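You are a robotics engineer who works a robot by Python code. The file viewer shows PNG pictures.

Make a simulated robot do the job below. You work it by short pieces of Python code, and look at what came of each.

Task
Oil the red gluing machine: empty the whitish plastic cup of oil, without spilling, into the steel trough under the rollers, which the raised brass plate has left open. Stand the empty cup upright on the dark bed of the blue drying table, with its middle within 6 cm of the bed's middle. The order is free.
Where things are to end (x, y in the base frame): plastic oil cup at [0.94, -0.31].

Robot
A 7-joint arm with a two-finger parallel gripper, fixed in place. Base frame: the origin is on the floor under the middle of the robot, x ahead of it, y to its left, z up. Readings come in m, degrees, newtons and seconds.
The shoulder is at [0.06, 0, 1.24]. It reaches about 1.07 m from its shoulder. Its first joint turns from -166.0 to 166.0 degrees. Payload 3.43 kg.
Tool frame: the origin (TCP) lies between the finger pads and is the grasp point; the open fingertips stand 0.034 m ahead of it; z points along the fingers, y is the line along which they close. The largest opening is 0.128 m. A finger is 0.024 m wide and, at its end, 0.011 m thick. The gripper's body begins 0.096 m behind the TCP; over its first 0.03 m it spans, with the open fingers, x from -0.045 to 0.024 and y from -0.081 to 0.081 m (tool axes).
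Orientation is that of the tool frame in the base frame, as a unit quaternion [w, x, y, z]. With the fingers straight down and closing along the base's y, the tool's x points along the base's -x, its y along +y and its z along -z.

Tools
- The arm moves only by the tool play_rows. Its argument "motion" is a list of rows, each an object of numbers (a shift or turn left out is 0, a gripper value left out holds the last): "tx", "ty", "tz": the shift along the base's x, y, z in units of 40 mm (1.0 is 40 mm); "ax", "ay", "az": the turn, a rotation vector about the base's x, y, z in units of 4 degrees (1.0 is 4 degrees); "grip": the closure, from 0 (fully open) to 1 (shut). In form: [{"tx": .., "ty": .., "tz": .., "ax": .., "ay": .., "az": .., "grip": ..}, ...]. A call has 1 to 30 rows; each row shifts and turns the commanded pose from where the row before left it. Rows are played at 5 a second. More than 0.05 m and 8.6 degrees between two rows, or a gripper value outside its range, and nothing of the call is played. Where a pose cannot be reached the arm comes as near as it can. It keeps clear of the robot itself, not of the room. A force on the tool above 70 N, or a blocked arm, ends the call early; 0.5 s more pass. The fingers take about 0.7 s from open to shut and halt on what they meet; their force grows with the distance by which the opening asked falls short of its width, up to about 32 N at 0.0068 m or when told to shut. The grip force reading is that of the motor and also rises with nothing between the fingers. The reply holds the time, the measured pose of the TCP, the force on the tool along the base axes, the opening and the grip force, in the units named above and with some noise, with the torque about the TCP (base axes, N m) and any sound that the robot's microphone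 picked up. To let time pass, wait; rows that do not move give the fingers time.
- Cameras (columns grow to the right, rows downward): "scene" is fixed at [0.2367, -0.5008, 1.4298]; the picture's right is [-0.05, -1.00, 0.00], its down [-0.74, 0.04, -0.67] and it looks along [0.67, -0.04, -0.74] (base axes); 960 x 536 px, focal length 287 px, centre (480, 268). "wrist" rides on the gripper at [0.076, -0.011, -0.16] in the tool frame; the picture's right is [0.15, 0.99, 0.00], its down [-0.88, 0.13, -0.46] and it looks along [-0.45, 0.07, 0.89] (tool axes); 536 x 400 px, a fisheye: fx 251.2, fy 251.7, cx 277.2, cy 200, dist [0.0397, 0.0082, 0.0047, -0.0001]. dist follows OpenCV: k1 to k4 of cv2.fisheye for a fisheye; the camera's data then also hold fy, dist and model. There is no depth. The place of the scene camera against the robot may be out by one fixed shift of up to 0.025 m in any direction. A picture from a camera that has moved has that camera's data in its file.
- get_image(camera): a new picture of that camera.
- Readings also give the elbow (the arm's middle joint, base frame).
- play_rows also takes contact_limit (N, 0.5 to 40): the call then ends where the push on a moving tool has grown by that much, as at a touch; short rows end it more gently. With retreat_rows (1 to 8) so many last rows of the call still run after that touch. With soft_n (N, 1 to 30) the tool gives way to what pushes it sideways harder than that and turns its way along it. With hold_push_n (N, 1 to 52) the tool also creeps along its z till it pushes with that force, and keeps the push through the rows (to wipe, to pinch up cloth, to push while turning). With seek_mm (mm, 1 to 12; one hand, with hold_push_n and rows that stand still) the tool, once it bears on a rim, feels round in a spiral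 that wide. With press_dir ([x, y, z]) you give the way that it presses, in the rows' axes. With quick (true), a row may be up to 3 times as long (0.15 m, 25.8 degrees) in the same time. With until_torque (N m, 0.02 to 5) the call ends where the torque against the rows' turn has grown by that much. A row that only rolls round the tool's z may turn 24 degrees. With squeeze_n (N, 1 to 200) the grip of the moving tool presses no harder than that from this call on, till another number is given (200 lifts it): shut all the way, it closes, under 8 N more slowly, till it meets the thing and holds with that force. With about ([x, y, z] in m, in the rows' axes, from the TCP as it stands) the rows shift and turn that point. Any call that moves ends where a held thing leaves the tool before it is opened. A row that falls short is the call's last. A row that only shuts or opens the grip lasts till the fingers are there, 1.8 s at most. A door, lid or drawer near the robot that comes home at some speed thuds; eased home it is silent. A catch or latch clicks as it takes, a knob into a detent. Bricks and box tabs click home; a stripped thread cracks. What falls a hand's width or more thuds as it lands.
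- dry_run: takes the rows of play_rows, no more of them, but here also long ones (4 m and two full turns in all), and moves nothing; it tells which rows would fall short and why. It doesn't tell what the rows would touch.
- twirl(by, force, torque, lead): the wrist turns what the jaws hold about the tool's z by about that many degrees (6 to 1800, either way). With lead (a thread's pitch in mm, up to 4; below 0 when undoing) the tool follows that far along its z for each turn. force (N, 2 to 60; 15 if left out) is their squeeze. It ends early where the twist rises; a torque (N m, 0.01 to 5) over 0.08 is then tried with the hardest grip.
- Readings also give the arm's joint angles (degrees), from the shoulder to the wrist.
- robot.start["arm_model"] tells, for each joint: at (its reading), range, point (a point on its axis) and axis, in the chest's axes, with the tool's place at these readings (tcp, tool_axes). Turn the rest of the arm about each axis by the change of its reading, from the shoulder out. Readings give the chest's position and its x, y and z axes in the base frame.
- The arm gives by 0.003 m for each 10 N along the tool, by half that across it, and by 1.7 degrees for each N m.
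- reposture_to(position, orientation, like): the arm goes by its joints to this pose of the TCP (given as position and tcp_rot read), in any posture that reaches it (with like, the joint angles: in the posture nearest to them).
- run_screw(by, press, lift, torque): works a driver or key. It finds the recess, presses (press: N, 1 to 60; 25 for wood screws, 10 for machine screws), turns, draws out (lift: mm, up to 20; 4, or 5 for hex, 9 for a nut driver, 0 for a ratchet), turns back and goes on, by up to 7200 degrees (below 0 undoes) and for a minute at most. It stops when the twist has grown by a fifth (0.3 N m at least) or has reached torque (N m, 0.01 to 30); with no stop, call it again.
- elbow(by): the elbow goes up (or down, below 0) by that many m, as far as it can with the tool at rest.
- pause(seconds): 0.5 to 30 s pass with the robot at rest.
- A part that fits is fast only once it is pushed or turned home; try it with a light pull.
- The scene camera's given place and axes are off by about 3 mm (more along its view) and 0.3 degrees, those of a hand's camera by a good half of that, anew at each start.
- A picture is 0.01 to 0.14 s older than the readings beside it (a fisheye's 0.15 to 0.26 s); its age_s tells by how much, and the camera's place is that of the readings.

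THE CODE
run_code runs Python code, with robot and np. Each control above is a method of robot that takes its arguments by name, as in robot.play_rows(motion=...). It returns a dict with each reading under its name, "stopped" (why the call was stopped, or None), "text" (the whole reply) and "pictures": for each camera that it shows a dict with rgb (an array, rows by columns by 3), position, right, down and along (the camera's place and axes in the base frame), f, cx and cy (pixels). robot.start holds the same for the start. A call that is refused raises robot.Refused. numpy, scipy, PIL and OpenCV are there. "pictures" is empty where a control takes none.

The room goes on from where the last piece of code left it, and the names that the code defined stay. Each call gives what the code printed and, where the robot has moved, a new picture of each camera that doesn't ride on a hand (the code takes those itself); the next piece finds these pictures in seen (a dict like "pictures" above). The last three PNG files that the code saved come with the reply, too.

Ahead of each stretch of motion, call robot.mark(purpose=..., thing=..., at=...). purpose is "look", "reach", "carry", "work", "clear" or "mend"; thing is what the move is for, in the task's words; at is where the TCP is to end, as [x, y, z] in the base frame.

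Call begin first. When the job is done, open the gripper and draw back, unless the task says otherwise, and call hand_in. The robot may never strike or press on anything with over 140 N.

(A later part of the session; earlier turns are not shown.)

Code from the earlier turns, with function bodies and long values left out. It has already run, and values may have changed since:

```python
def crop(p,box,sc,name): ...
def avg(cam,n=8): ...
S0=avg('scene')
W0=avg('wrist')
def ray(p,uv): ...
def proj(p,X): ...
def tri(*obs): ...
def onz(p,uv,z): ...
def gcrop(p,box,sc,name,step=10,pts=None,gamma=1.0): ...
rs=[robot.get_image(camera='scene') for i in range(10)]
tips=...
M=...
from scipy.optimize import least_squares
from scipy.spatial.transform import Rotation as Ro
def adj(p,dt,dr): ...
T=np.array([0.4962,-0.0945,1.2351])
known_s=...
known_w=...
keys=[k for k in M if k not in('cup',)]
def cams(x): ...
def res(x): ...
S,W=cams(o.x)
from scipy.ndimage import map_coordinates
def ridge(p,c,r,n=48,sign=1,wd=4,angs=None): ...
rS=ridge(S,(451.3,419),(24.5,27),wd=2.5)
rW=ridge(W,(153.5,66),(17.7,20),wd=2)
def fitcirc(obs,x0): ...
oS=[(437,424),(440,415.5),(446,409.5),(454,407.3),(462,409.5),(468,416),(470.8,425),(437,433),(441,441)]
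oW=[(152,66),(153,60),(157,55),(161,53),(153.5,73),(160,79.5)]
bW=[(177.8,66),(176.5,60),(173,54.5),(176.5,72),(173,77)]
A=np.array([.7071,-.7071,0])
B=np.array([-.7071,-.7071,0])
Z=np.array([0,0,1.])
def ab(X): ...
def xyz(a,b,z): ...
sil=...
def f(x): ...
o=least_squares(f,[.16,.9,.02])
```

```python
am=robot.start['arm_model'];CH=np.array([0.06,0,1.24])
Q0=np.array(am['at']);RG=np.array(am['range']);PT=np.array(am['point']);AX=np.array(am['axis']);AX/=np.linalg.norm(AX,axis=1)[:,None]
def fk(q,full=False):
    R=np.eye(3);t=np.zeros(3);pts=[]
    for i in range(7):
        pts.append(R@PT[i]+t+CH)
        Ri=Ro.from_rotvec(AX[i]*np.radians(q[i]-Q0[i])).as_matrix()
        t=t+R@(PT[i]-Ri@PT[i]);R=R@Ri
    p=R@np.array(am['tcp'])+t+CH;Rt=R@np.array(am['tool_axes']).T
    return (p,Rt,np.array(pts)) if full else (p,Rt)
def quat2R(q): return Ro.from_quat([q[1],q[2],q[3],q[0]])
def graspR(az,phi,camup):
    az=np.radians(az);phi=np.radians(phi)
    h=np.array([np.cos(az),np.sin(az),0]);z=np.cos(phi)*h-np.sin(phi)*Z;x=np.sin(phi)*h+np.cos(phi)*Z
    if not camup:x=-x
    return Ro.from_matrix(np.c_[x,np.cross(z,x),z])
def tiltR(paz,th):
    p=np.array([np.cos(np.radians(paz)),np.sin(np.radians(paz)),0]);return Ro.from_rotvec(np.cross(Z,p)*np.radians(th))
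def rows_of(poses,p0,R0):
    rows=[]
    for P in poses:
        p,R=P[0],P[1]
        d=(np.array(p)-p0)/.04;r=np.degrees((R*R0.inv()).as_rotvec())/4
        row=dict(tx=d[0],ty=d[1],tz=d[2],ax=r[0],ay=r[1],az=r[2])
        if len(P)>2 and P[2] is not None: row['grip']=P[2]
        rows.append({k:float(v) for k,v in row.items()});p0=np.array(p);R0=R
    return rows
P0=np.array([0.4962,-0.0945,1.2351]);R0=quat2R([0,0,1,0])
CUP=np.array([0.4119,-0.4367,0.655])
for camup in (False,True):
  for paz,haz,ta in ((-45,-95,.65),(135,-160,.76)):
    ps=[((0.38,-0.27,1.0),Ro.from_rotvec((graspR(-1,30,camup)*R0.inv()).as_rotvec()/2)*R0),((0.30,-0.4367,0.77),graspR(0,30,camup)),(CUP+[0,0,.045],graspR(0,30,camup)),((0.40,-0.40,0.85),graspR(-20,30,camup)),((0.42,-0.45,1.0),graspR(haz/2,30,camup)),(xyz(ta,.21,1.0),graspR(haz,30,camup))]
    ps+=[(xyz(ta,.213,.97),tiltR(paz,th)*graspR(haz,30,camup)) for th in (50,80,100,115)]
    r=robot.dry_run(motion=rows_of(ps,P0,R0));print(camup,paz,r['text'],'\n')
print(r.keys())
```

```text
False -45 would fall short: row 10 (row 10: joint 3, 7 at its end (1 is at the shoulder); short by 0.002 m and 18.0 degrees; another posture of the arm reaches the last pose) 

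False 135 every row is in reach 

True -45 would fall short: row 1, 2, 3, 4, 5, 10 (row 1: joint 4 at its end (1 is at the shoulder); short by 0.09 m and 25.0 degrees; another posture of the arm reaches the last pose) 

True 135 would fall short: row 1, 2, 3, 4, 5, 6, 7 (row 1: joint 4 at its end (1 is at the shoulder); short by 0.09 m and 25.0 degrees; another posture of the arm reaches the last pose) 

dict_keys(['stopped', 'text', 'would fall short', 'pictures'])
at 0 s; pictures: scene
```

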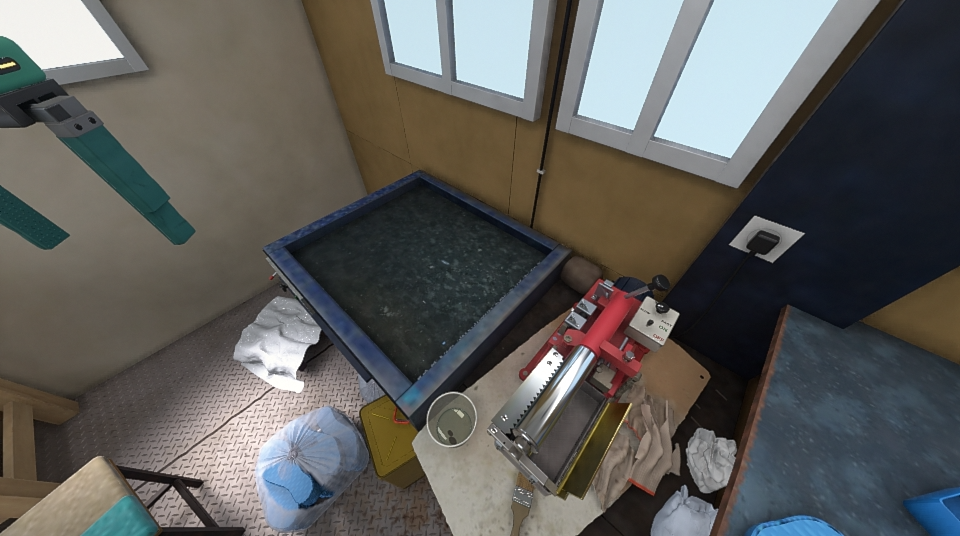

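```python
for nm,a,b in [('platecorner',(490.5,420.5),(99.3,47.5)),('endcorner',(486.5,429),(101,40.5)),('bolt',(497.5,446),(104.5,33)),('bolt2',(531.5,480),(89,14)),('endtop',(543.3,484.3),(76,10.3)),('endtop_in',(547.3,476.3),(72.5,14.5)),('endtop2',(518.5,460),(86,22.5)),('plateN',(582,499),(51,1)),('tab',(565,499.5),(66,3.3))]:
    X,e=tri((S,a),(W,b));print(nm,X,ab(X),e)
print([ab(onz(W,(111,38),z)) for z in (.78,.79,.8,.81,.82)])
print([ab(onz(W,(89,9),z)) for z in (.78,.79,.8,.81,.82)])
for uv in [(408.5,417),(571,250),(419.5,169.5),(262.5,247.5),(412,383),(552,249.5),(419.5,176.5),(283,246)]: print(onz(S,uv,.73),ab(onz(S,uv,.73)))
def ik(p,R,q,it=30):
    q=np.array(q,float)
    for i in range(it):
        p0,Rm=fk(q);e=np.r_[p-p0,(R*Ro.from_matrix(Rm).inv()).as_rotvec()*.3]
        if np.linalg.norm(e)<1e-4:break
        J=np.zeros((6,7))
        for j in range(7):
            d=q.copy();d[j]+=.01;p1,R1=fk(d);J[:,j]=np.r_[p1-p0,Ro.from_matrix(R1@Rm.T).as_rotvec()*.3]/.01
        dq=J.T@np.linalg.solve(J@J.T+1e-8*np.eye(6),e);dq*=min(1,5/np.abs(dq).max());q=np.clip(q+dq,RG[:,0],RG[:,1])
    return q,np.linalg.norm(e)
def simul(ps,q,p0,R0):
    for P in ps:
        p,R=np.array(P[0]),P[1]
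        for t in np.linspace(0,1,7)[1:]:
            q,e=ik(p0+(p-p0)*t,Ro.from_rotvec((R*R0.inv()).as_rotvec()*t)*R0,q)
        pts=fk(q,True)[2];print(q.round(0),round(e,4),'elbow',pts[3].round(2),'wrist',ab(pts[5]).round(2));p0,R0=p,R
    return q
haz=-150;ta=.76;G=lambda az:graspR(az,35,False)
ps=[((0.38,-0.27,1.0),Ro.from_rotvec((G(-15)*R0.inv()).as_rotvec()/2)*R0),((0.32,-0.41,0.77),G(-15)),(CUP+[0,0,.045],G(-15)),((0.40,-0.40,0.85),G(-20)),((0.42,-0.45,1.0),G(haz/2)),(xyz(ta,.21,1.0),G(haz))]
ps+=[(xyz(ta,.213,.97),tiltR(135,th)*G(haz)) for th in (50,80,100,115)]
ps+=[(xyz(ta,.15,1.05),tiltR(135,50)*G(haz+20)),((0.7,-0.45,1.0),G(-70)),((0.9,-0.31,0.82),G(-22)),((0.93,-0.307,0.74),G(-20))]
simul(ps,Q0,P0,R0)
print(robot.dry_run(motion=rows_of(ps,P0,R0))['text'])
```

```text
platecorner [ 0.3693 -0.5158  0.866 ] [0.6259 0.1036 0.866 ] [np.float64(0.0001), np.float64(0.0001)]
endcorner [ 0.3547 -0.5075  0.8717] [0.6096 0.1081 0.8717] [np.float64(0.0005), np.float64(0.0005)]
bolt [ 0.3338 -0.5256  0.8366] [0.6077 0.1356 0.8366] [np.float64(0.0016), np.float64(0.0016)]
bolt2 [ 0.2829 -0.5771  0.8364] [0.6081 0.208  0.8364] [np.float64(0.0015), np.float64(0.0015)]
endtop [ 0.2756 -0.5906  0.8677] [0.6125 0.2227 0.8677] [np.float64(0.0004), np.float64(0.0004)]
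endtop_in [ 0.2851 -0.5983  0.8705] [0.6246 0.2215 0.8705] [np.float64(0.0005), np.float64(0.0005)]
endtop2 [ 0.3085 -0.5565  0.8686] [0.6117 0.1753 0.8686] [np.float64(0.0001), np.float64(0.0001)]
plateN [ 0.2539 -0.6344  0.9071] [0.6281 0.269  0.9071] [np.float64(0.0009), np.float64(0.0009)]
tab [ 0.2559 -0.6182  0.8741] [0.6181 0.2561 0.8741] [np.float64(0.0009), np.float64(0.0009)]
[array([0.6245, 0.1465, 0.78  ]), array([0.6204, 0.1405, 0.79  ]), array([0.6163, 0.1345, 0.8   ]), array([0.6122, 0.1285, 0.81  ]), array([0.6081, 0.1225, 0.82  ])]
[array([0.6215, 0.2624, 0.78  ]), array([0.6174, 0.2545, 0.79  ]), array([0.6133, 0.2466, 0.8   ]), array([0.6093, 0.2387, 0.81  ]), array([0.6052, 0.2309, 0.82  ])]
[ 0.4192 -0.3417  0.73  ] [ 0.5381 -0.0548  0.73  ]
[ 0.9178 -0.8381  0.73  ] [ 1.2416 -0.0564  0.73  ]
[ 1.4843 -0.2728  0.73  ] [ 1.2424 -0.8567  0.73  ]
[0.9873 0.2246 0.73  ] [ 0.5393 -0.857   0.73  ]
[ 0.4935 -0.3416  0.73  ] [ 0.5905 -0.1074  0.73  ]
[ 0.9238 -0.7737  0.73  ] [ 1.2003 -0.1061  0.73  ]
[ 1.4224 -0.2782  0.73  ] [ 1.2025 -0.8091  0.73  ]
[0.9912 0.1566 0.73  ] [ 0.5901 -0.8116  0.73  ]
[ -13.  102.  100.  146.  -66.  -89. -128.] 0.0 elbow [0.48 0.05 1.33] wrist [ 0.36 -0.01  1.22]
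[  27.   78.  133.  119.  -25. -108. -149.] 0.0 elbow [ 0.42 -0.22  1.12] wrist [0.34 0.17 0.91]
[  25.   77.  138.  104.  -21.  -92. -145.] 0.0 elbow [ 0.43 -0.2   1.11] wrist [0.42 0.12 0.84]
[  18.   92.  134.  128.  -25.  -98. -143.] 0.0 elbow [ 0.47 -0.16  1.23] wrist [0.38 0.09 0.99]
[  -3.  120.  131.  132.    9.  -35. -128.] 0.0 elbow [ 0.45 -0.01  1.44] wrist [ 0.44 -0.08  1.14]
[ 26.  87. 102.  50.  27.  71. -90.] 0.0 elbow [ 0.43 -0.23  1.21] wrist [0.81 0.01 1.14]
[ 11.  87. 106.  85.  51.  23. -72.] 0.0 elbow [ 0.48 -0.12  1.21] wrist [0.68 0.01 1.1 ]
[  9.  87. 114.  94.  66.  -6. -62.] 0.0 elbow [ 0.48 -0.1   1.2 ] wrist [0.63 0.01 1.05]
[  9.  83. 117.  94.  75. -21. -51.] 0.0 elbow [ 0.48 -0.1   1.17] wrist [0.61 0.01 1.  ]
[  9.  79. 118.  91.  86. -31. -47.] 0.0 elbow [ 0.47 -0.1   1.14] wrist [0.61 0.01 0.96]
[ -1.  85. 100.  97.  59.  12. -87.] 0.0 elbow [ 0.49 -0.03  1.19] wrist [ 0.64 -0.05  1.13]
[  -9.  108.  126.   91.   20.    0. -131.] 0.0 elbow [0.48 0.03 1.35] wrist [ 0.63 -0.26  1.14]
[   3.   93.  147.   63.  -16.  -22. -128.] 0.0001 elbow [ 0.49 -0.05  1.23] wrist [ 0.67 -0.34  0.96]
[   8.   79.  147.   39.  -19.  -14. -125.] 0.0001 elbow [ 0.47 -0.08  1.12] wrist [ 0.69 -0.35  0.88]
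every row is in reach
at 0 s; pictures: scene
```

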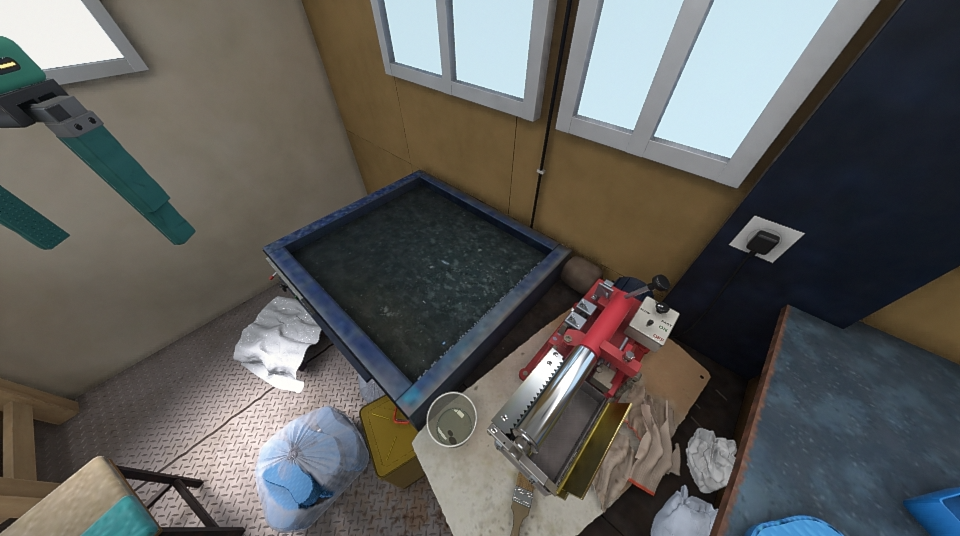

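```python
def ease(n,f=.3):
    t=np.linspace(0,1,2001);v=np.minimum(1,np.minimum(t,1-t)/f);v=np.sin(v*np.pi/2);s=np.cumsum(v);s/=s[-1]
    return np.interp(np.arange(1,n+1)/n,t,s)
def bez(P,s):
    P=[np.array(p,float) for p in P]
    while len(P)>1: P=[a+(b-a)*s for a,b in zip(P[:-1],P[1:])]
    return P[0]
def slerp(Ra,Rb,s): return Ro.from_rotvec((Rb*Ra.inv()).as_rotvec()*s)*Ra
cmdP=P0.copy();cmdR=R0
def check(ps):
    rows=rows_of(ps,cmdP,cmdR)
    print(len(rows),'max step',max(np.linalg.norm([r['tx'],r['ty'],r['tz']])*.04 for r in rows),max(np.linalg.norm([r['ax'],r['ay'],r['az']])*4 for r in rows))
    t=robot.dry_run(motion=rows)['text'];print(t);return 'every row is in reach' in t
def go(ps,**kw):
    global cmdP,cmdR,last
    last=robot.play_rows(motion=rows_of(ps,cmdP,cmdR),**kw);print(last['text'])
    cmdP=np.array(ps[-1][0],float);cmdR=ps[-1][1]
    print('err',np.array(last['position'])-cmdP,np.degrees((quat2R(last['tcp_rot'])*cmdR.inv()).as_rotvec()))
    if last['stopped']: cmdP=np.array(last['position']);cmdR=quat2R(last['tcp_rot'])
    return last
RG_=G(-15);tz=RG_.apply([0,0,1])
PG=np.array([CUP[0],CUP[1],.696])-.016*tz
PRE=PG-.10*tz
print(PG,PRE)
ps=[(bez([P0,(0.44,-0.30,1.08),(0.31,-0.40,0.90),PRE],s),slerp(R0,RG_,s),0.11*s) for s in ease(20)]
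if check(ps):
    robot.mark(purpose='reach',thing='plastic oil cup',at=PG.tolist())
    go(ps)
    W1=avg('wrist');crop(W1,(0,0,536,400),2,'a.png')
```

```text
[ 0.3992 -0.4333  0.7052] [ 0.3201 -0.4121  0.7625]
20 max step 0.04589504899547053 3.635328991645857
every row is in reach
t: 4.5
position: [0.3216, -0.4119, 0.7632]
tcp_rot: [0.456, 0.115, 0.88, -0.06]
contact_force: [0.4, 0.2, -0.4]
ft_torque: [-0.01, 0.01, -0.01]
finger_gap: 0.1148
grip_force: 0.1
joint angles: [29.8, 79.4, 135.4, 118.0, -27.5, -106.2, -151.9]
elbow: [0.4107, -0.2308, 1.1301]
joints allow a turn about the tool's z of: [340.0, -100.0]
chest position: [0.0604, 0.0002, 1.2403]
chest axes: [[1.0, 0.0002, 0.0001], [-0.0002, 1.0, 0.0001], [-0.0001, -0.0001, 1.0]]
err [0.0015 0.0002 0.0007] [0.0143 0.2134 0.0879]
at 4 s; pictures: scene, a.png
```

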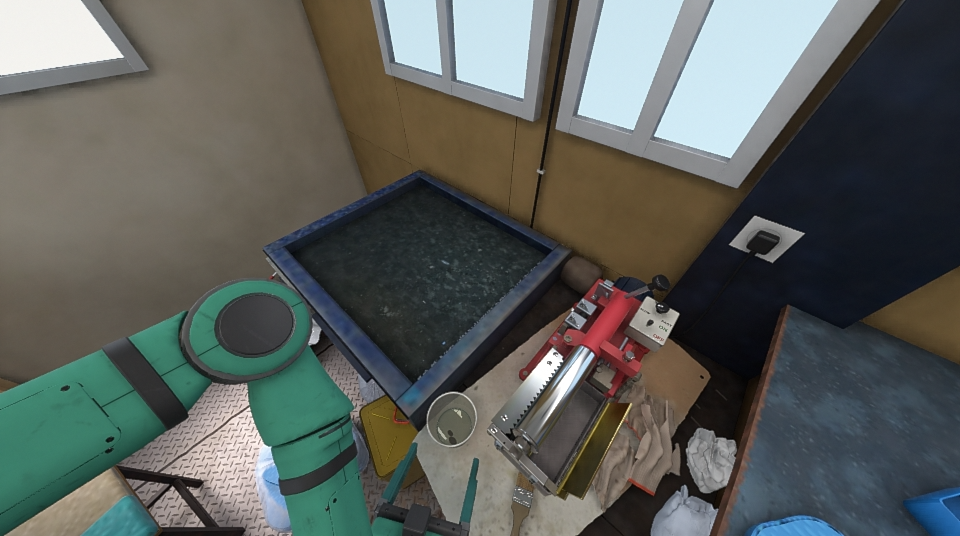

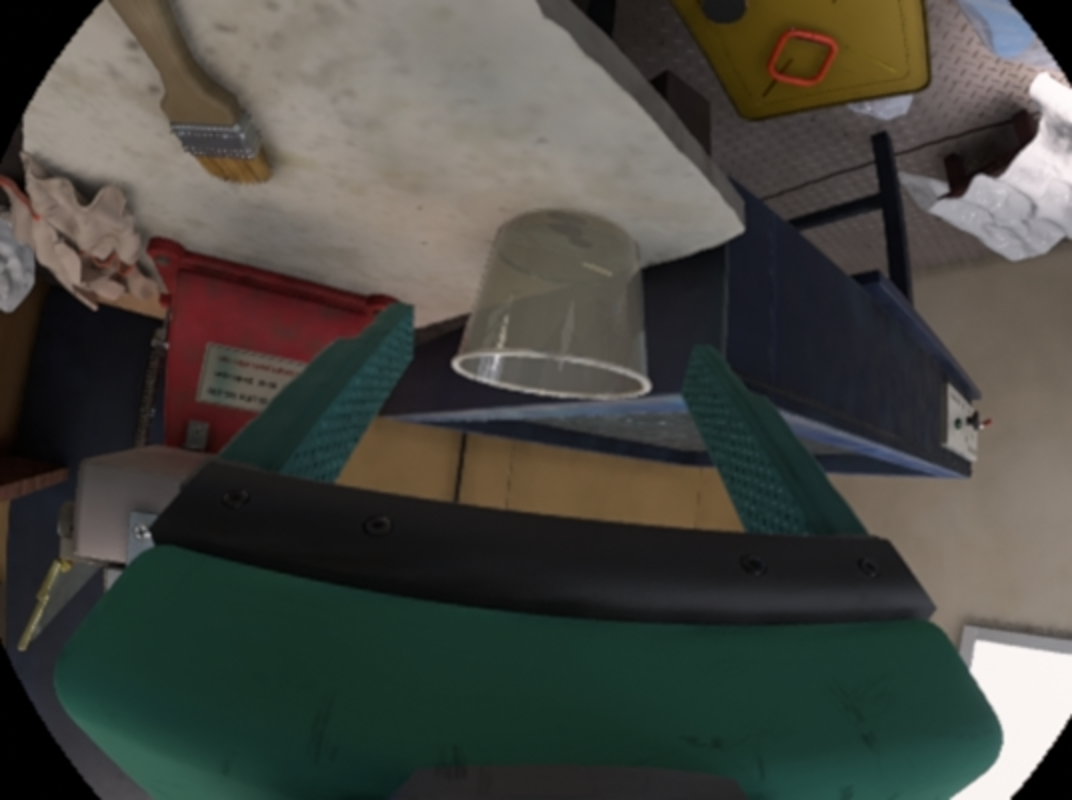

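```python
S1=avg('scene')
W1a=adj(W1,np.zeros(3),np.zeros(3))
def circ(c,r,n=40): 
    t=np.linspace(0,2*np.pi,n,endpoint=False);return np.array(c)+r*np.c_[np.cos(t),np.sin(t),0*t]
pts=[(circ([CUP[0],CUP[1],.7361],.0535),'red'),(circ([CUP[0],CUP[1],.655],.040),'red'),(np.array([xyz(a,-.0555,.73) for a in np.arange(.538,1.24,.02)]),'lime'),(np.array([[0.3842,-0.3379,0.6522]]),'lime')]
gcrop(W1a,(180,90,400,230),6,'a.png',pts=pts,gamma=.7)
gcrop(W1a,(0,100,210,340),5,'b.png',gamma=.7)
S1a=dict(S);S1a['rgb']=S1['rgb']
Tn=np.array(last['position']);Rn=quat2R(last['tcp_rot'])
fp=np.array([[x,y*s,.034] for x in(-.012,.012) for y in(.0574,.0684) for s in(1,-1)]+[[x,y,z] for x in(-.045,.024) for y in(-.081,.081) for z in(-.096,-.126)])
gcrop(S1a,(350,380,530,536),7,'c.png',pts=[(Tn+Rn.apply(fp),'red')])
```

```text
at 4 s; pictures: a.png, b.png, c.png
```

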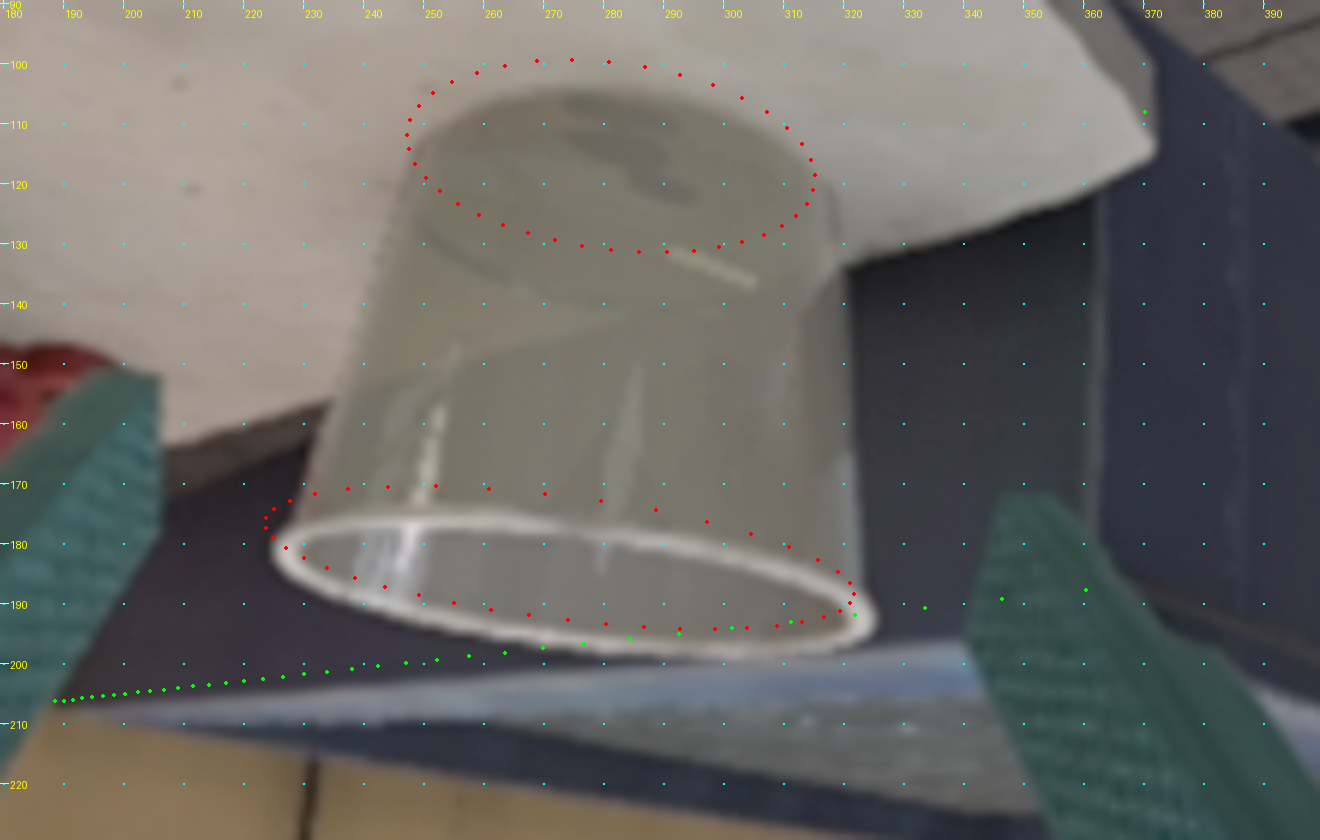

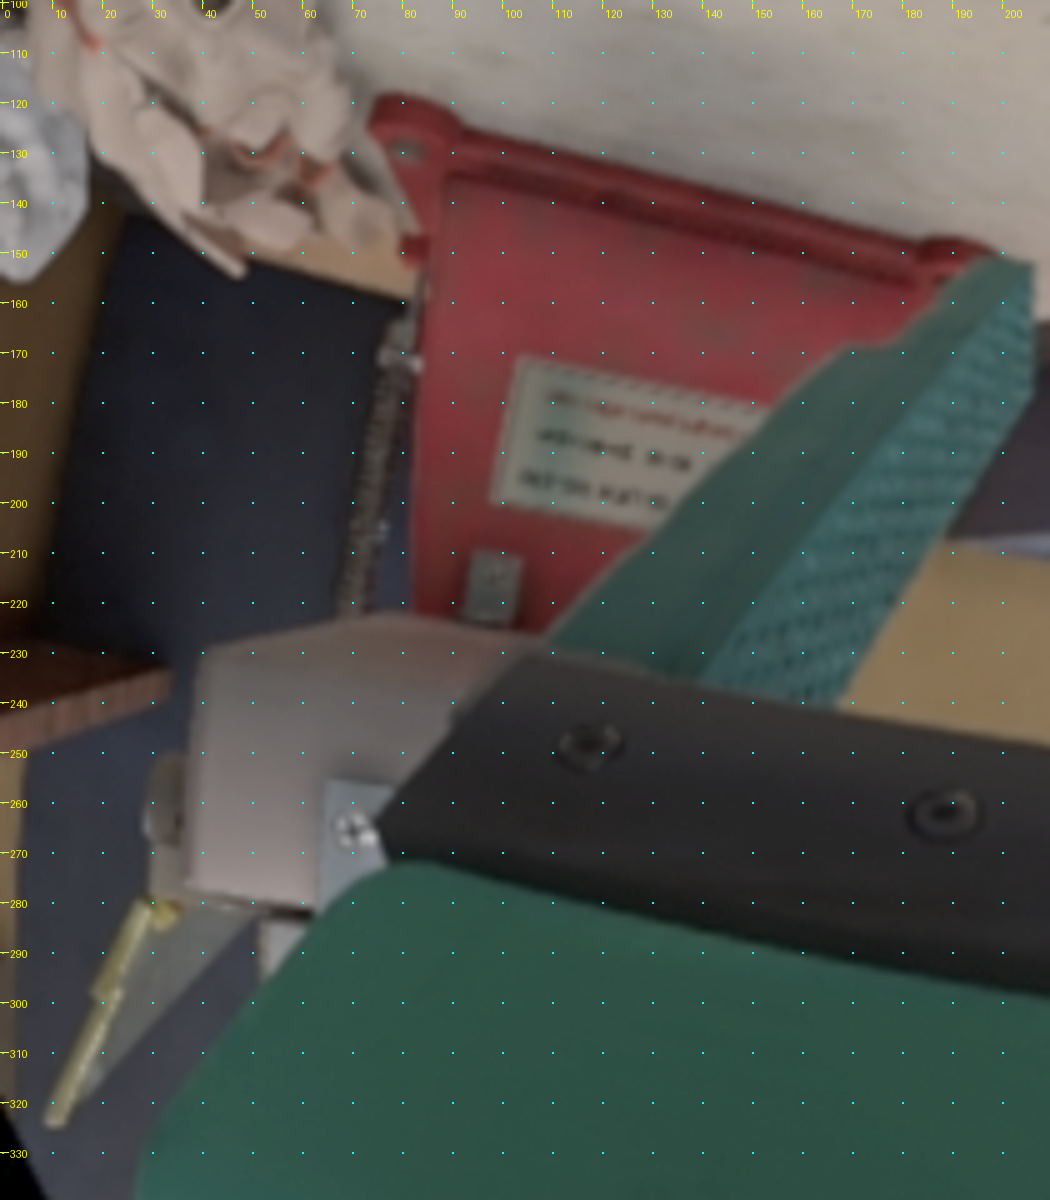

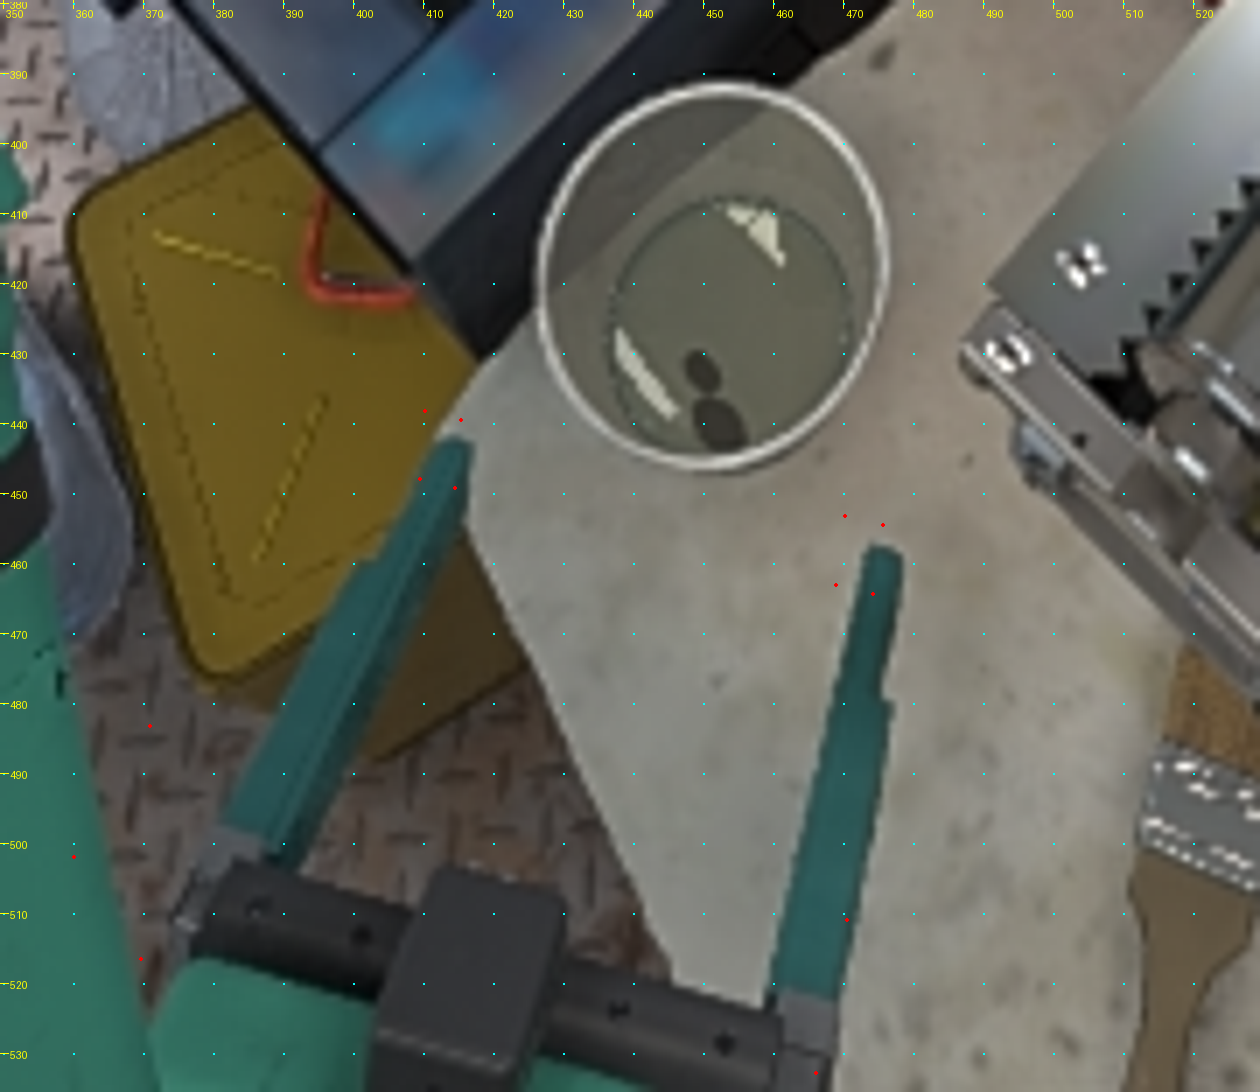

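```python
def tool_of(w):
    C=np.c_[w['right'],w['down'],w['along']];C0=np.c_[W0['right'],W0['down'],W0['along']]
    R=Ro.from_matrix(C@C0.T)*R0
    return w['position']-R.apply(R0.inv().apply(W0['position']-P0)),R
print(tool_of(W1)[0])
views={'W0':W0,'W1':W1}
OBS={k:{'S':a,'W0':b} for k,(a,b) in M.items() if k not in('cup','dcorner','ferrule')}
OBS['tcorner']['W1']=(372,115)
OBS['plateN']={'S':(582,499),'W1':(10,323.5)}
OBS['hingeN']['W1']=(31,282)
OBS['tab']={'S':(565,499.5),'W0':(66,3.3),'W1':(19,298)}
OBS['platecorner']={'S':(490.5,420.5),'W0':(99.3,47.5)}
OBS['endtop']={'S':(543.3,484.3),'W0':(76,10.3)}
OBS['endtop2']={'S':(518.5,460),'W0':(86,22.5)}
OBS['endtop_in']={'S':(547.3,476.3),'W0':(72.5,14.5)}
OBS['endcorner']={'S':(486.5,429),'W0':(101,40.5)}
OBS['sp3']={'S':(487.7,445),'W1':(211.7,121)}
OBS['dcornerL']={'S':(262.5,247.5),'W1':(485,237)}
OBS['redtip']={'S':(271,277),'W0':(340.5,237),'W1':(493,211.5)}
FK=[('W0',P,uv) for P,uv in known_s]
FK+=[('W1',[-.012,.0574,.034],(416.8,442.8)),('W1',[-.012,.0674,.034],(412.5,441.7)),('W1',[-.012,-.0574,.034],(473.5,457)),('W1',[-.012,-.0674,.034],(478.2,458.3))]
rW1=np.array([(227.3,181.3),(240,176.8),(260,176.2),(280,178.6),(300,182.8),(315,187.7),(323.2,193),(315,197.3),(300,198),(280,197),(260,194),(240,189)])
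def cams2(x):
    c={'S':adj(S0,x[:3],x[3:6])}
    for i,(k,w) in enumerate(views.items()):
        C=np.c_[w['right'],w['down'],w['along']];j=17+6*i
        c[k]=adj(w,C@x[6:9]+x[j:j+3],C@x[9:12]+x[j+3:j+6])
    return c
def circres(p,c,r,uvs):
    Pp=proj(p,circ(c,r,360));D=np.roll(Pp,-1,0)-Pp;out=[]
    for uv in uvs:
        i=np.linalg.norm(Pp+D/2-uv,axis=1).argmin();d=D[i]/np.linalg.norm(D[i]);e=uv-Pp[i];out.append(d[0]*e[1]-d[1]*e[0])
    return np.array(out)
def triw(c,ob):
    X,_=tri(*[(c[k],uv) for k,uv in ob.items()])
    A_=np.zeros((3,3));b=np.zeros(3)
    for k,uv in ob.items():
        o,d=ray(c[k],uv);Mx=(np.eye(3)-np.outer(d,d))/np.sum((X-o)**2);A_+=Mx;b+=Mx@o
    return np.linalg.solve(A_,b)
def res2(x):
    c=cams2(x);r=list(x[:3]/.015)+list(x[3:6]/np.radians(.3))+list(x[6:9]/.0017)+list(x[9:12]/np.radians(.17));g=x[12];r.append(g/.001)
    for i in range(len(views)):
        j=17+6*i;r+=list(x[j:j+3]/.0007)+list(x[j+3:j+6]/np.radians(.1))
    for k,P,uv in FK:
        T_,R_=tool_of(views[k]);j=17+6*list(views).index(k);P=np.array(P)+[0,np.sign(P[1])*g,0]
        X=T_+x[j:j+3]+(P if k=='W0' else R_.apply(P));r+=list((proj(c['S'],X)[0]-uv)/(.8 if k=='W0' else .4))
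    for P,uv in known_w: r+=list((proj(c['W0'],P0+x[17:20]+P+[0,np.sign(P[1])*g,0])[0]-uv)/.8)
    for k,ob in OBS.items():
        X=triw(c,ob)
        for v,uv in ob.items(): r+=list((proj(c[v],X)[0]-uv)/.6)
    r+=list(circres(c['S'],x[13:16],x[16],rS[::4])/.3)+list(circres(c['W0'],x[13:16],x[16],rW[::4])/.3)+list(circres(c['W1'],x[13:16],x[16],rW1)/.4)
    return np.array(r)
x0=np.zeros(29);x0[13:17]=[.412,-.4367,.74,.0535]
o=least_squares(res2,x0,x_scale=.01,loss='soft_l1',diff_step=None);XB=o.x;print(o.x,o.cost);print(np.sqrt(np.diag(np.linalg.inv(o.jac.T@o.jac))))
C=cams2(o.x);S=C['S']
print('cup',ab(o.x[13:16]))
for k,ob in OBS.items():
    X=triw(C,ob);print(k,X,ab(X),[np.round(np.linalg.norm(proj(C[v],X)[0]-uv),1).item() for v,uv in ob.items()])
for z in (.735,.74,.745):
    print(z,[ab(onz(S,uv,z)) for uv in [(408.5,417),(440,385),(571,250)]],ab(onz(C['W0'],(187.5,70.5),z)),ab(onz(C['W0'],(150,104),z)))
print('vertical edge',[ab(onz(C['W1'],(362.5,130),z)) for z in (.66,.665,.67,.675)])
```

```text
[ 0.321  -0.4121  0.7609]
[-0.0011  0.0149 -0.0109  0.0021 -0.0029  0.0017  0.0007 -0.0004 -0.
 -0.0033  0.0015 -0.0006  0.0009  0.4152 -0.4327  0.7408  0.0529  0.0004
 -0.      0.      0.0001 -0.0005 -0.0005 -0.0004 -0.      0.     -0.0006
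 -0.0001  0.0008] 23.67599793409117
[0.0017 0.0019 0.0013 0.0026 0.0027 0.0021 0.0006 0.0006 0.0007 0.0023
 0.0023 0.0019 0.0003 0.0009 0.0008 0.0009 0.0002 0.0008 0.0007 0.0007
 0.0014 0.0017 0.0016 0.0008 0.0007 0.0007 0.0018 0.0016 0.0015]
cup [0.5995 0.0124 0.7408]
foot [ 0.5293 -0.6167  0.6782] [0.8103 0.0618 0.6782] [0.1, 0.2]
tcorner [ 0.3879 -0.3345  0.6583] [ 0.5108 -0.0377  0.6583] [0.1, 0.0, 0.1]
spot [ 0.5038 -0.4869  0.6606] [ 0.7005 -0.012   0.6606] [0.2, 0.1]
spot2 [ 0.5905 -0.621   0.6616] [0.8567 0.0216 0.6616] [0.4, 0.4]
dinner [ 0.4934 -0.3389  0.7388] [ 0.5885 -0.1092  0.7388] [0.5, 0.4]
dseam [ 0.4562 -0.3046  0.738 ] [ 0.538  -0.1072  0.738 ] [0.1, 0.1]
screwA [ 0.3758 -0.5339  0.8733] [0.6432 0.1118 0.8733] [0.2, 0.2]
screwB [ 0.4712 -0.6346  0.8708] [0.7819 0.1156 0.8708] [0.3, 0.4]
screwC [ 0.3578 -0.5145  0.8702] [0.6169 0.1108 0.8702] [0.2, 0.2]
bolt [ 0.503  -0.6712  0.9064] [0.8302 0.1189 0.9064] [0.2, 0.3]
dot [ 0.5261 -0.6586  0.8655] [0.8377 0.0937 0.8655] [0.1, 0.1]
hingeF [ 0.3922 -0.7266  0.8661] [0.7912 0.2365 0.8661] [0.0, 0.0]
hingeN [ 0.268  -0.6041  0.8645] [0.6167 0.2376 0.8645] [0.7, 0.2, 0.2]
plateF [ 0.3778 -0.7462  0.9094] [0.7948 0.2604 0.9094] [0.1, 0.1]
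bluedot [ 0.6134 -0.4044  0.7037] [ 0.7197 -0.1478  0.7037] [0.1, 0.1]
streak [ 0.9201 -0.3988  0.7003] [ 0.9326 -0.3686  0.7003] [0.2, 0.1]
dcornerR [ 0.9167 -0.8297  0.7344] [ 1.2349 -0.0615  0.7344] [0.3, 0.3]
bolt2 [ 0.4484 -0.7596  0.9402] [0.8541 0.22   0.9402] [0.2, 0.3]
plateN [ 0.2577 -0.6275  0.9101] [0.626  0.2615 0.9101] [0.0, 0.0]
tab [ 0.2599 -0.611   0.8801] [0.6158 0.2482 0.8801] [0.2, 0.9, 0.3]
platecorner [ 0.3725 -0.5108  0.8698] [0.6246 0.0977 0.8698] [0.1, 0.1]
endtop [ 0.2799 -0.5846  0.8711] [0.6113 0.2154 0.8711] [0.2, 0.2]
endtop2 [ 0.3125 -0.551   0.8722] [0.6106 0.1686 0.8722] [0.0, 0.0]
endtop_in [ 0.2892 -0.5923  0.8739] [0.6233 0.2143 0.8739] [0.3, 0.2]
endcorner [ 0.3581 -0.5026  0.8754] [0.6086 0.1022 0.8754] [0.3, 0.3]
sp3 [ 0.3743 -0.5039  0.6795] [0.621  0.0916 0.6795] [3.0, 0.8]
dcornerL [0.9891 0.2263 0.7322] [ 0.5394 -0.8594  0.7322] [0.1, 0.0]
redtip [0.9226 0.2109 0.6501] [ 0.5033 -0.8015  0.6501] [0.7, 0.2, 0.1]
0.735 [array([ 0.5382, -0.0592,  0.735 ]), array([ 0.631 , -0.0589,  0.735 ]), array([ 1.2357, -0.0618,  0.735 ])] [ 0.5376 -0.062   0.735 ] [ 0.679  -0.0549  0.735 ]
0.74 [array([ 0.538 , -0.0575,  0.74  ]), array([ 0.6301, -0.0572,  0.74  ]), array([ 1.2304, -0.0601,  0.74  ])] [ 0.5363 -0.0632  0.74  ] [ 0.6766 -0.0561  0.74  ]
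0.745 [array([ 0.5378, -0.0558,  0.745 ]), array([ 0.6293, -0.0555,  0.745 ]), array([ 1.225 , -0.0583,  0.745 ])] [ 0.535  -0.0644  0.745 ] [ 0.6743 -0.0574  0.745 ]
vertical edge [array([ 0.5391, -0.0589,  0.66  ]), array([ 0.5328, -0.0505,  0.665 ]), array([ 0.5264, -0.0421,  0.67  ]), array([ 0.52  , -0.0337,  0.675 ])]
at 4 s; pictures: none, as the robot has not moved
```

```python
CUP=np.array([0.4152,-0.4327,0.660])
for uv in [(229.5,172),(238,147),(246.5,121),(319.5,127),(321,150),(323,183)]:
    o_,d=ray(C['W1'],uv);n=np.cross(d,Z);n/=np.linalg.norm(n);t=((CUP-o_)[:2]@d[:2])/(d[:2]@d[:2]);print('wall r',round(abs((CUP-o_)@n),4),'z',round((o_+t*d)[2],4))
RG_=G(-10);tz=RG_.apply([0,0,1])
PG=np.array([CUP[0],CUP[1],.701])-.020*tz
a0,Ra=cmdP.copy(),cmdR
ps=[(bez([a0,PG-.05*tz,PG],s)-np.array([.0008,0,0])*s,slerp(Ra,RG_,min(1,s*1.5)),0.145) for s in ease(10)]
if check(ps):
    robot.mark(purpose='reach',thing='plastic oil cup',at=PG.tolist())
    go(ps)
    W2=avg('wrist');crop(W2,(0,0,536,400),2,'a.png')
    s=dict(S);s['rgb']=avg('scene',4)['rgb'];gcrop(s,(370,370,530,536),6,'b.png')
```

```text
wall r 0.0519 z 0.7303
wall r 0.0472 z 0.7005
wall r 0.0428 z 0.6672
wall r 0.0426 z 0.6631
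wall r 0.0463 z 0.6916
wall r 0.0515 z 0.7294
10 max step 0.012315772291454856 0.9591140606588541
every row is in reach
t: 6.9
position: [0.3976, -0.43, 0.7121]
tcp_rot: [0.46, 0.077, 0.884, -0.04]
contact_force: [0.8, 1.1, -0.4]
ft_torque: [0.0, 0.01, 0.02]
finger_gap: 0.1089
grip_force: 0.1
joint angles: [23.2, 73.6, 133.1, 104.5, -21.7, -98.8, -143.3]
elbow: [0.4217, -0.1866, 1.0895]
joints allow a turn about the tool's z of: [330.0, -100.0]
chest position: [0.0604, 0.0002, 1.2403]
chest axes: [[1.0, 0.0002, 0.0001], [-0.0002, 1.0, 0.0001], [-0.0001, -0.0001, 1.0]]
err [-0.0007 -0.0001 -0.0004] [0.0101 0.0176 0.0473]
at 7 s; pictures: scene, a.png, b.png
```

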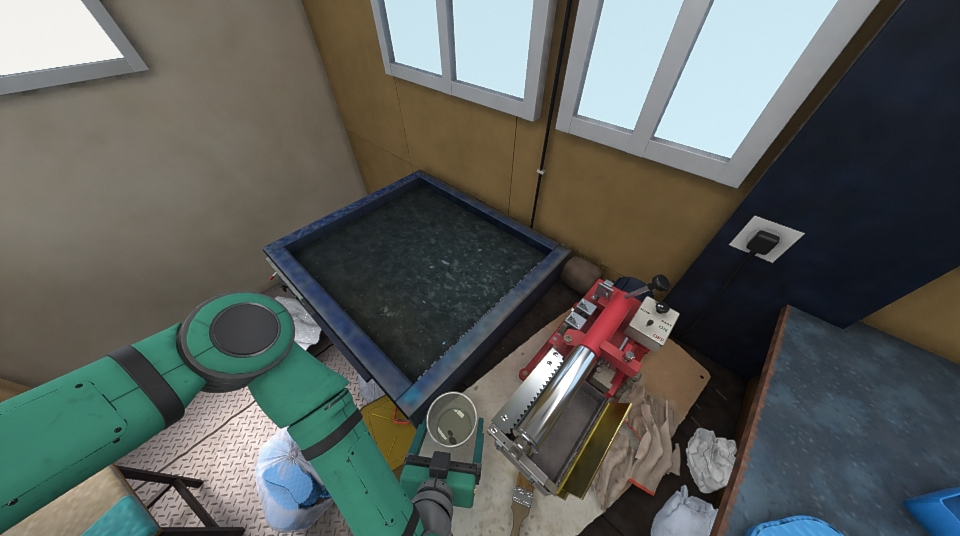

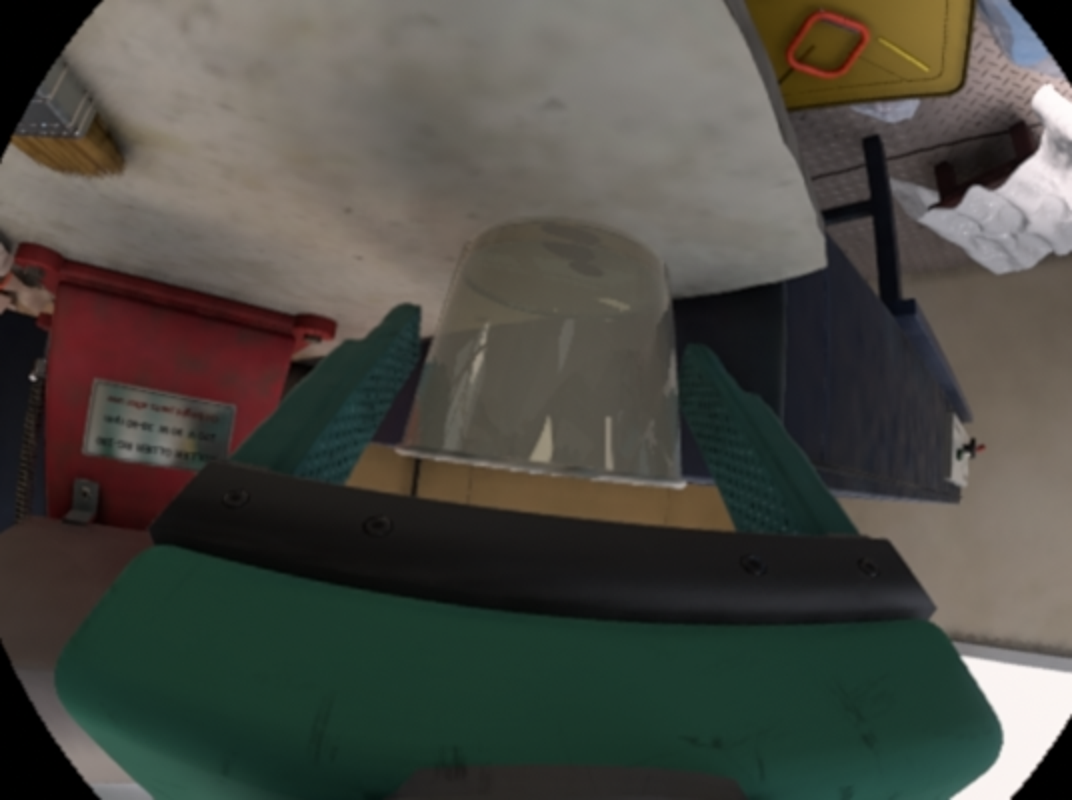

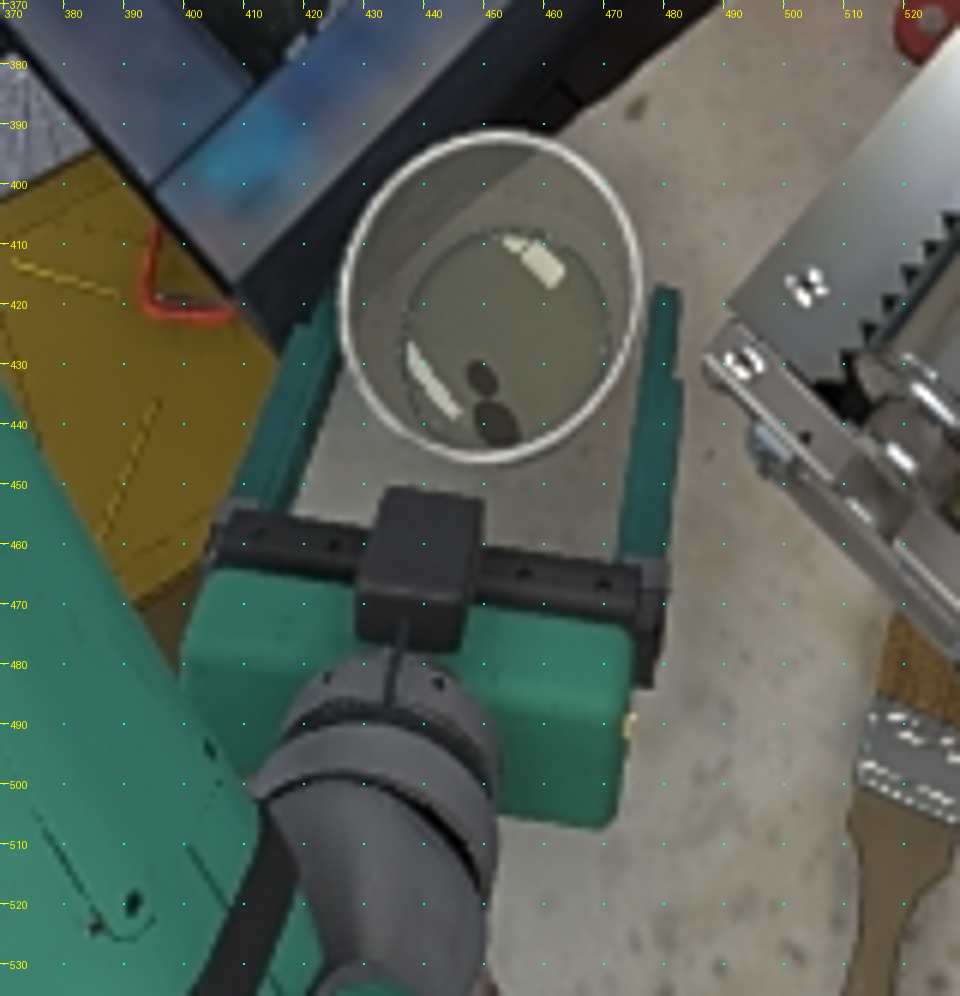

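```python
go([(cmdP,cmdR,1.0)],squeeze_n=11)
W3=avg('wrist');crop(W3,(0,0,536,400),2,'a.png')
s=dict(S);s['rgb']=avg('scene',4)['rgb'];gcrop(s,(370,370,530,536),6,'b.png');S3=s
```

```text
t: 8.4
position: [0.3975, -0.43, 0.7125]
tcp_rot: [0.462, 0.077, 0.883, -0.039]
contact_force: [0.6, -0.2, 0.7]
mean force: [0.22, 0.03, 0.49]
ft_torque: [0.01, 0.0, 0.03]
finger_gap: 0.0945
grip_force: 7.5
joint angles: [23.2, 73.5, 133.0, 104.5, -21.6, -98.9, -143.2]
elbow: [0.4222, -0.1896, 1.091]
joints allow a turn about the tool's z of: [330.0, -100.0]
chest position: [0.0604, 0.0002, 1.2403]
chest axes: [[1.0, 0.0002, 0.0001], [-0.0002, 1.0, 0.0001], [-0.0001, -0.0001, 1.0]]
err [-0.0008 -0.0001  0.    ] [ 0.089  -0.2464  0.1004]
at 8 s; pictures: scene, a.png, b.png
```

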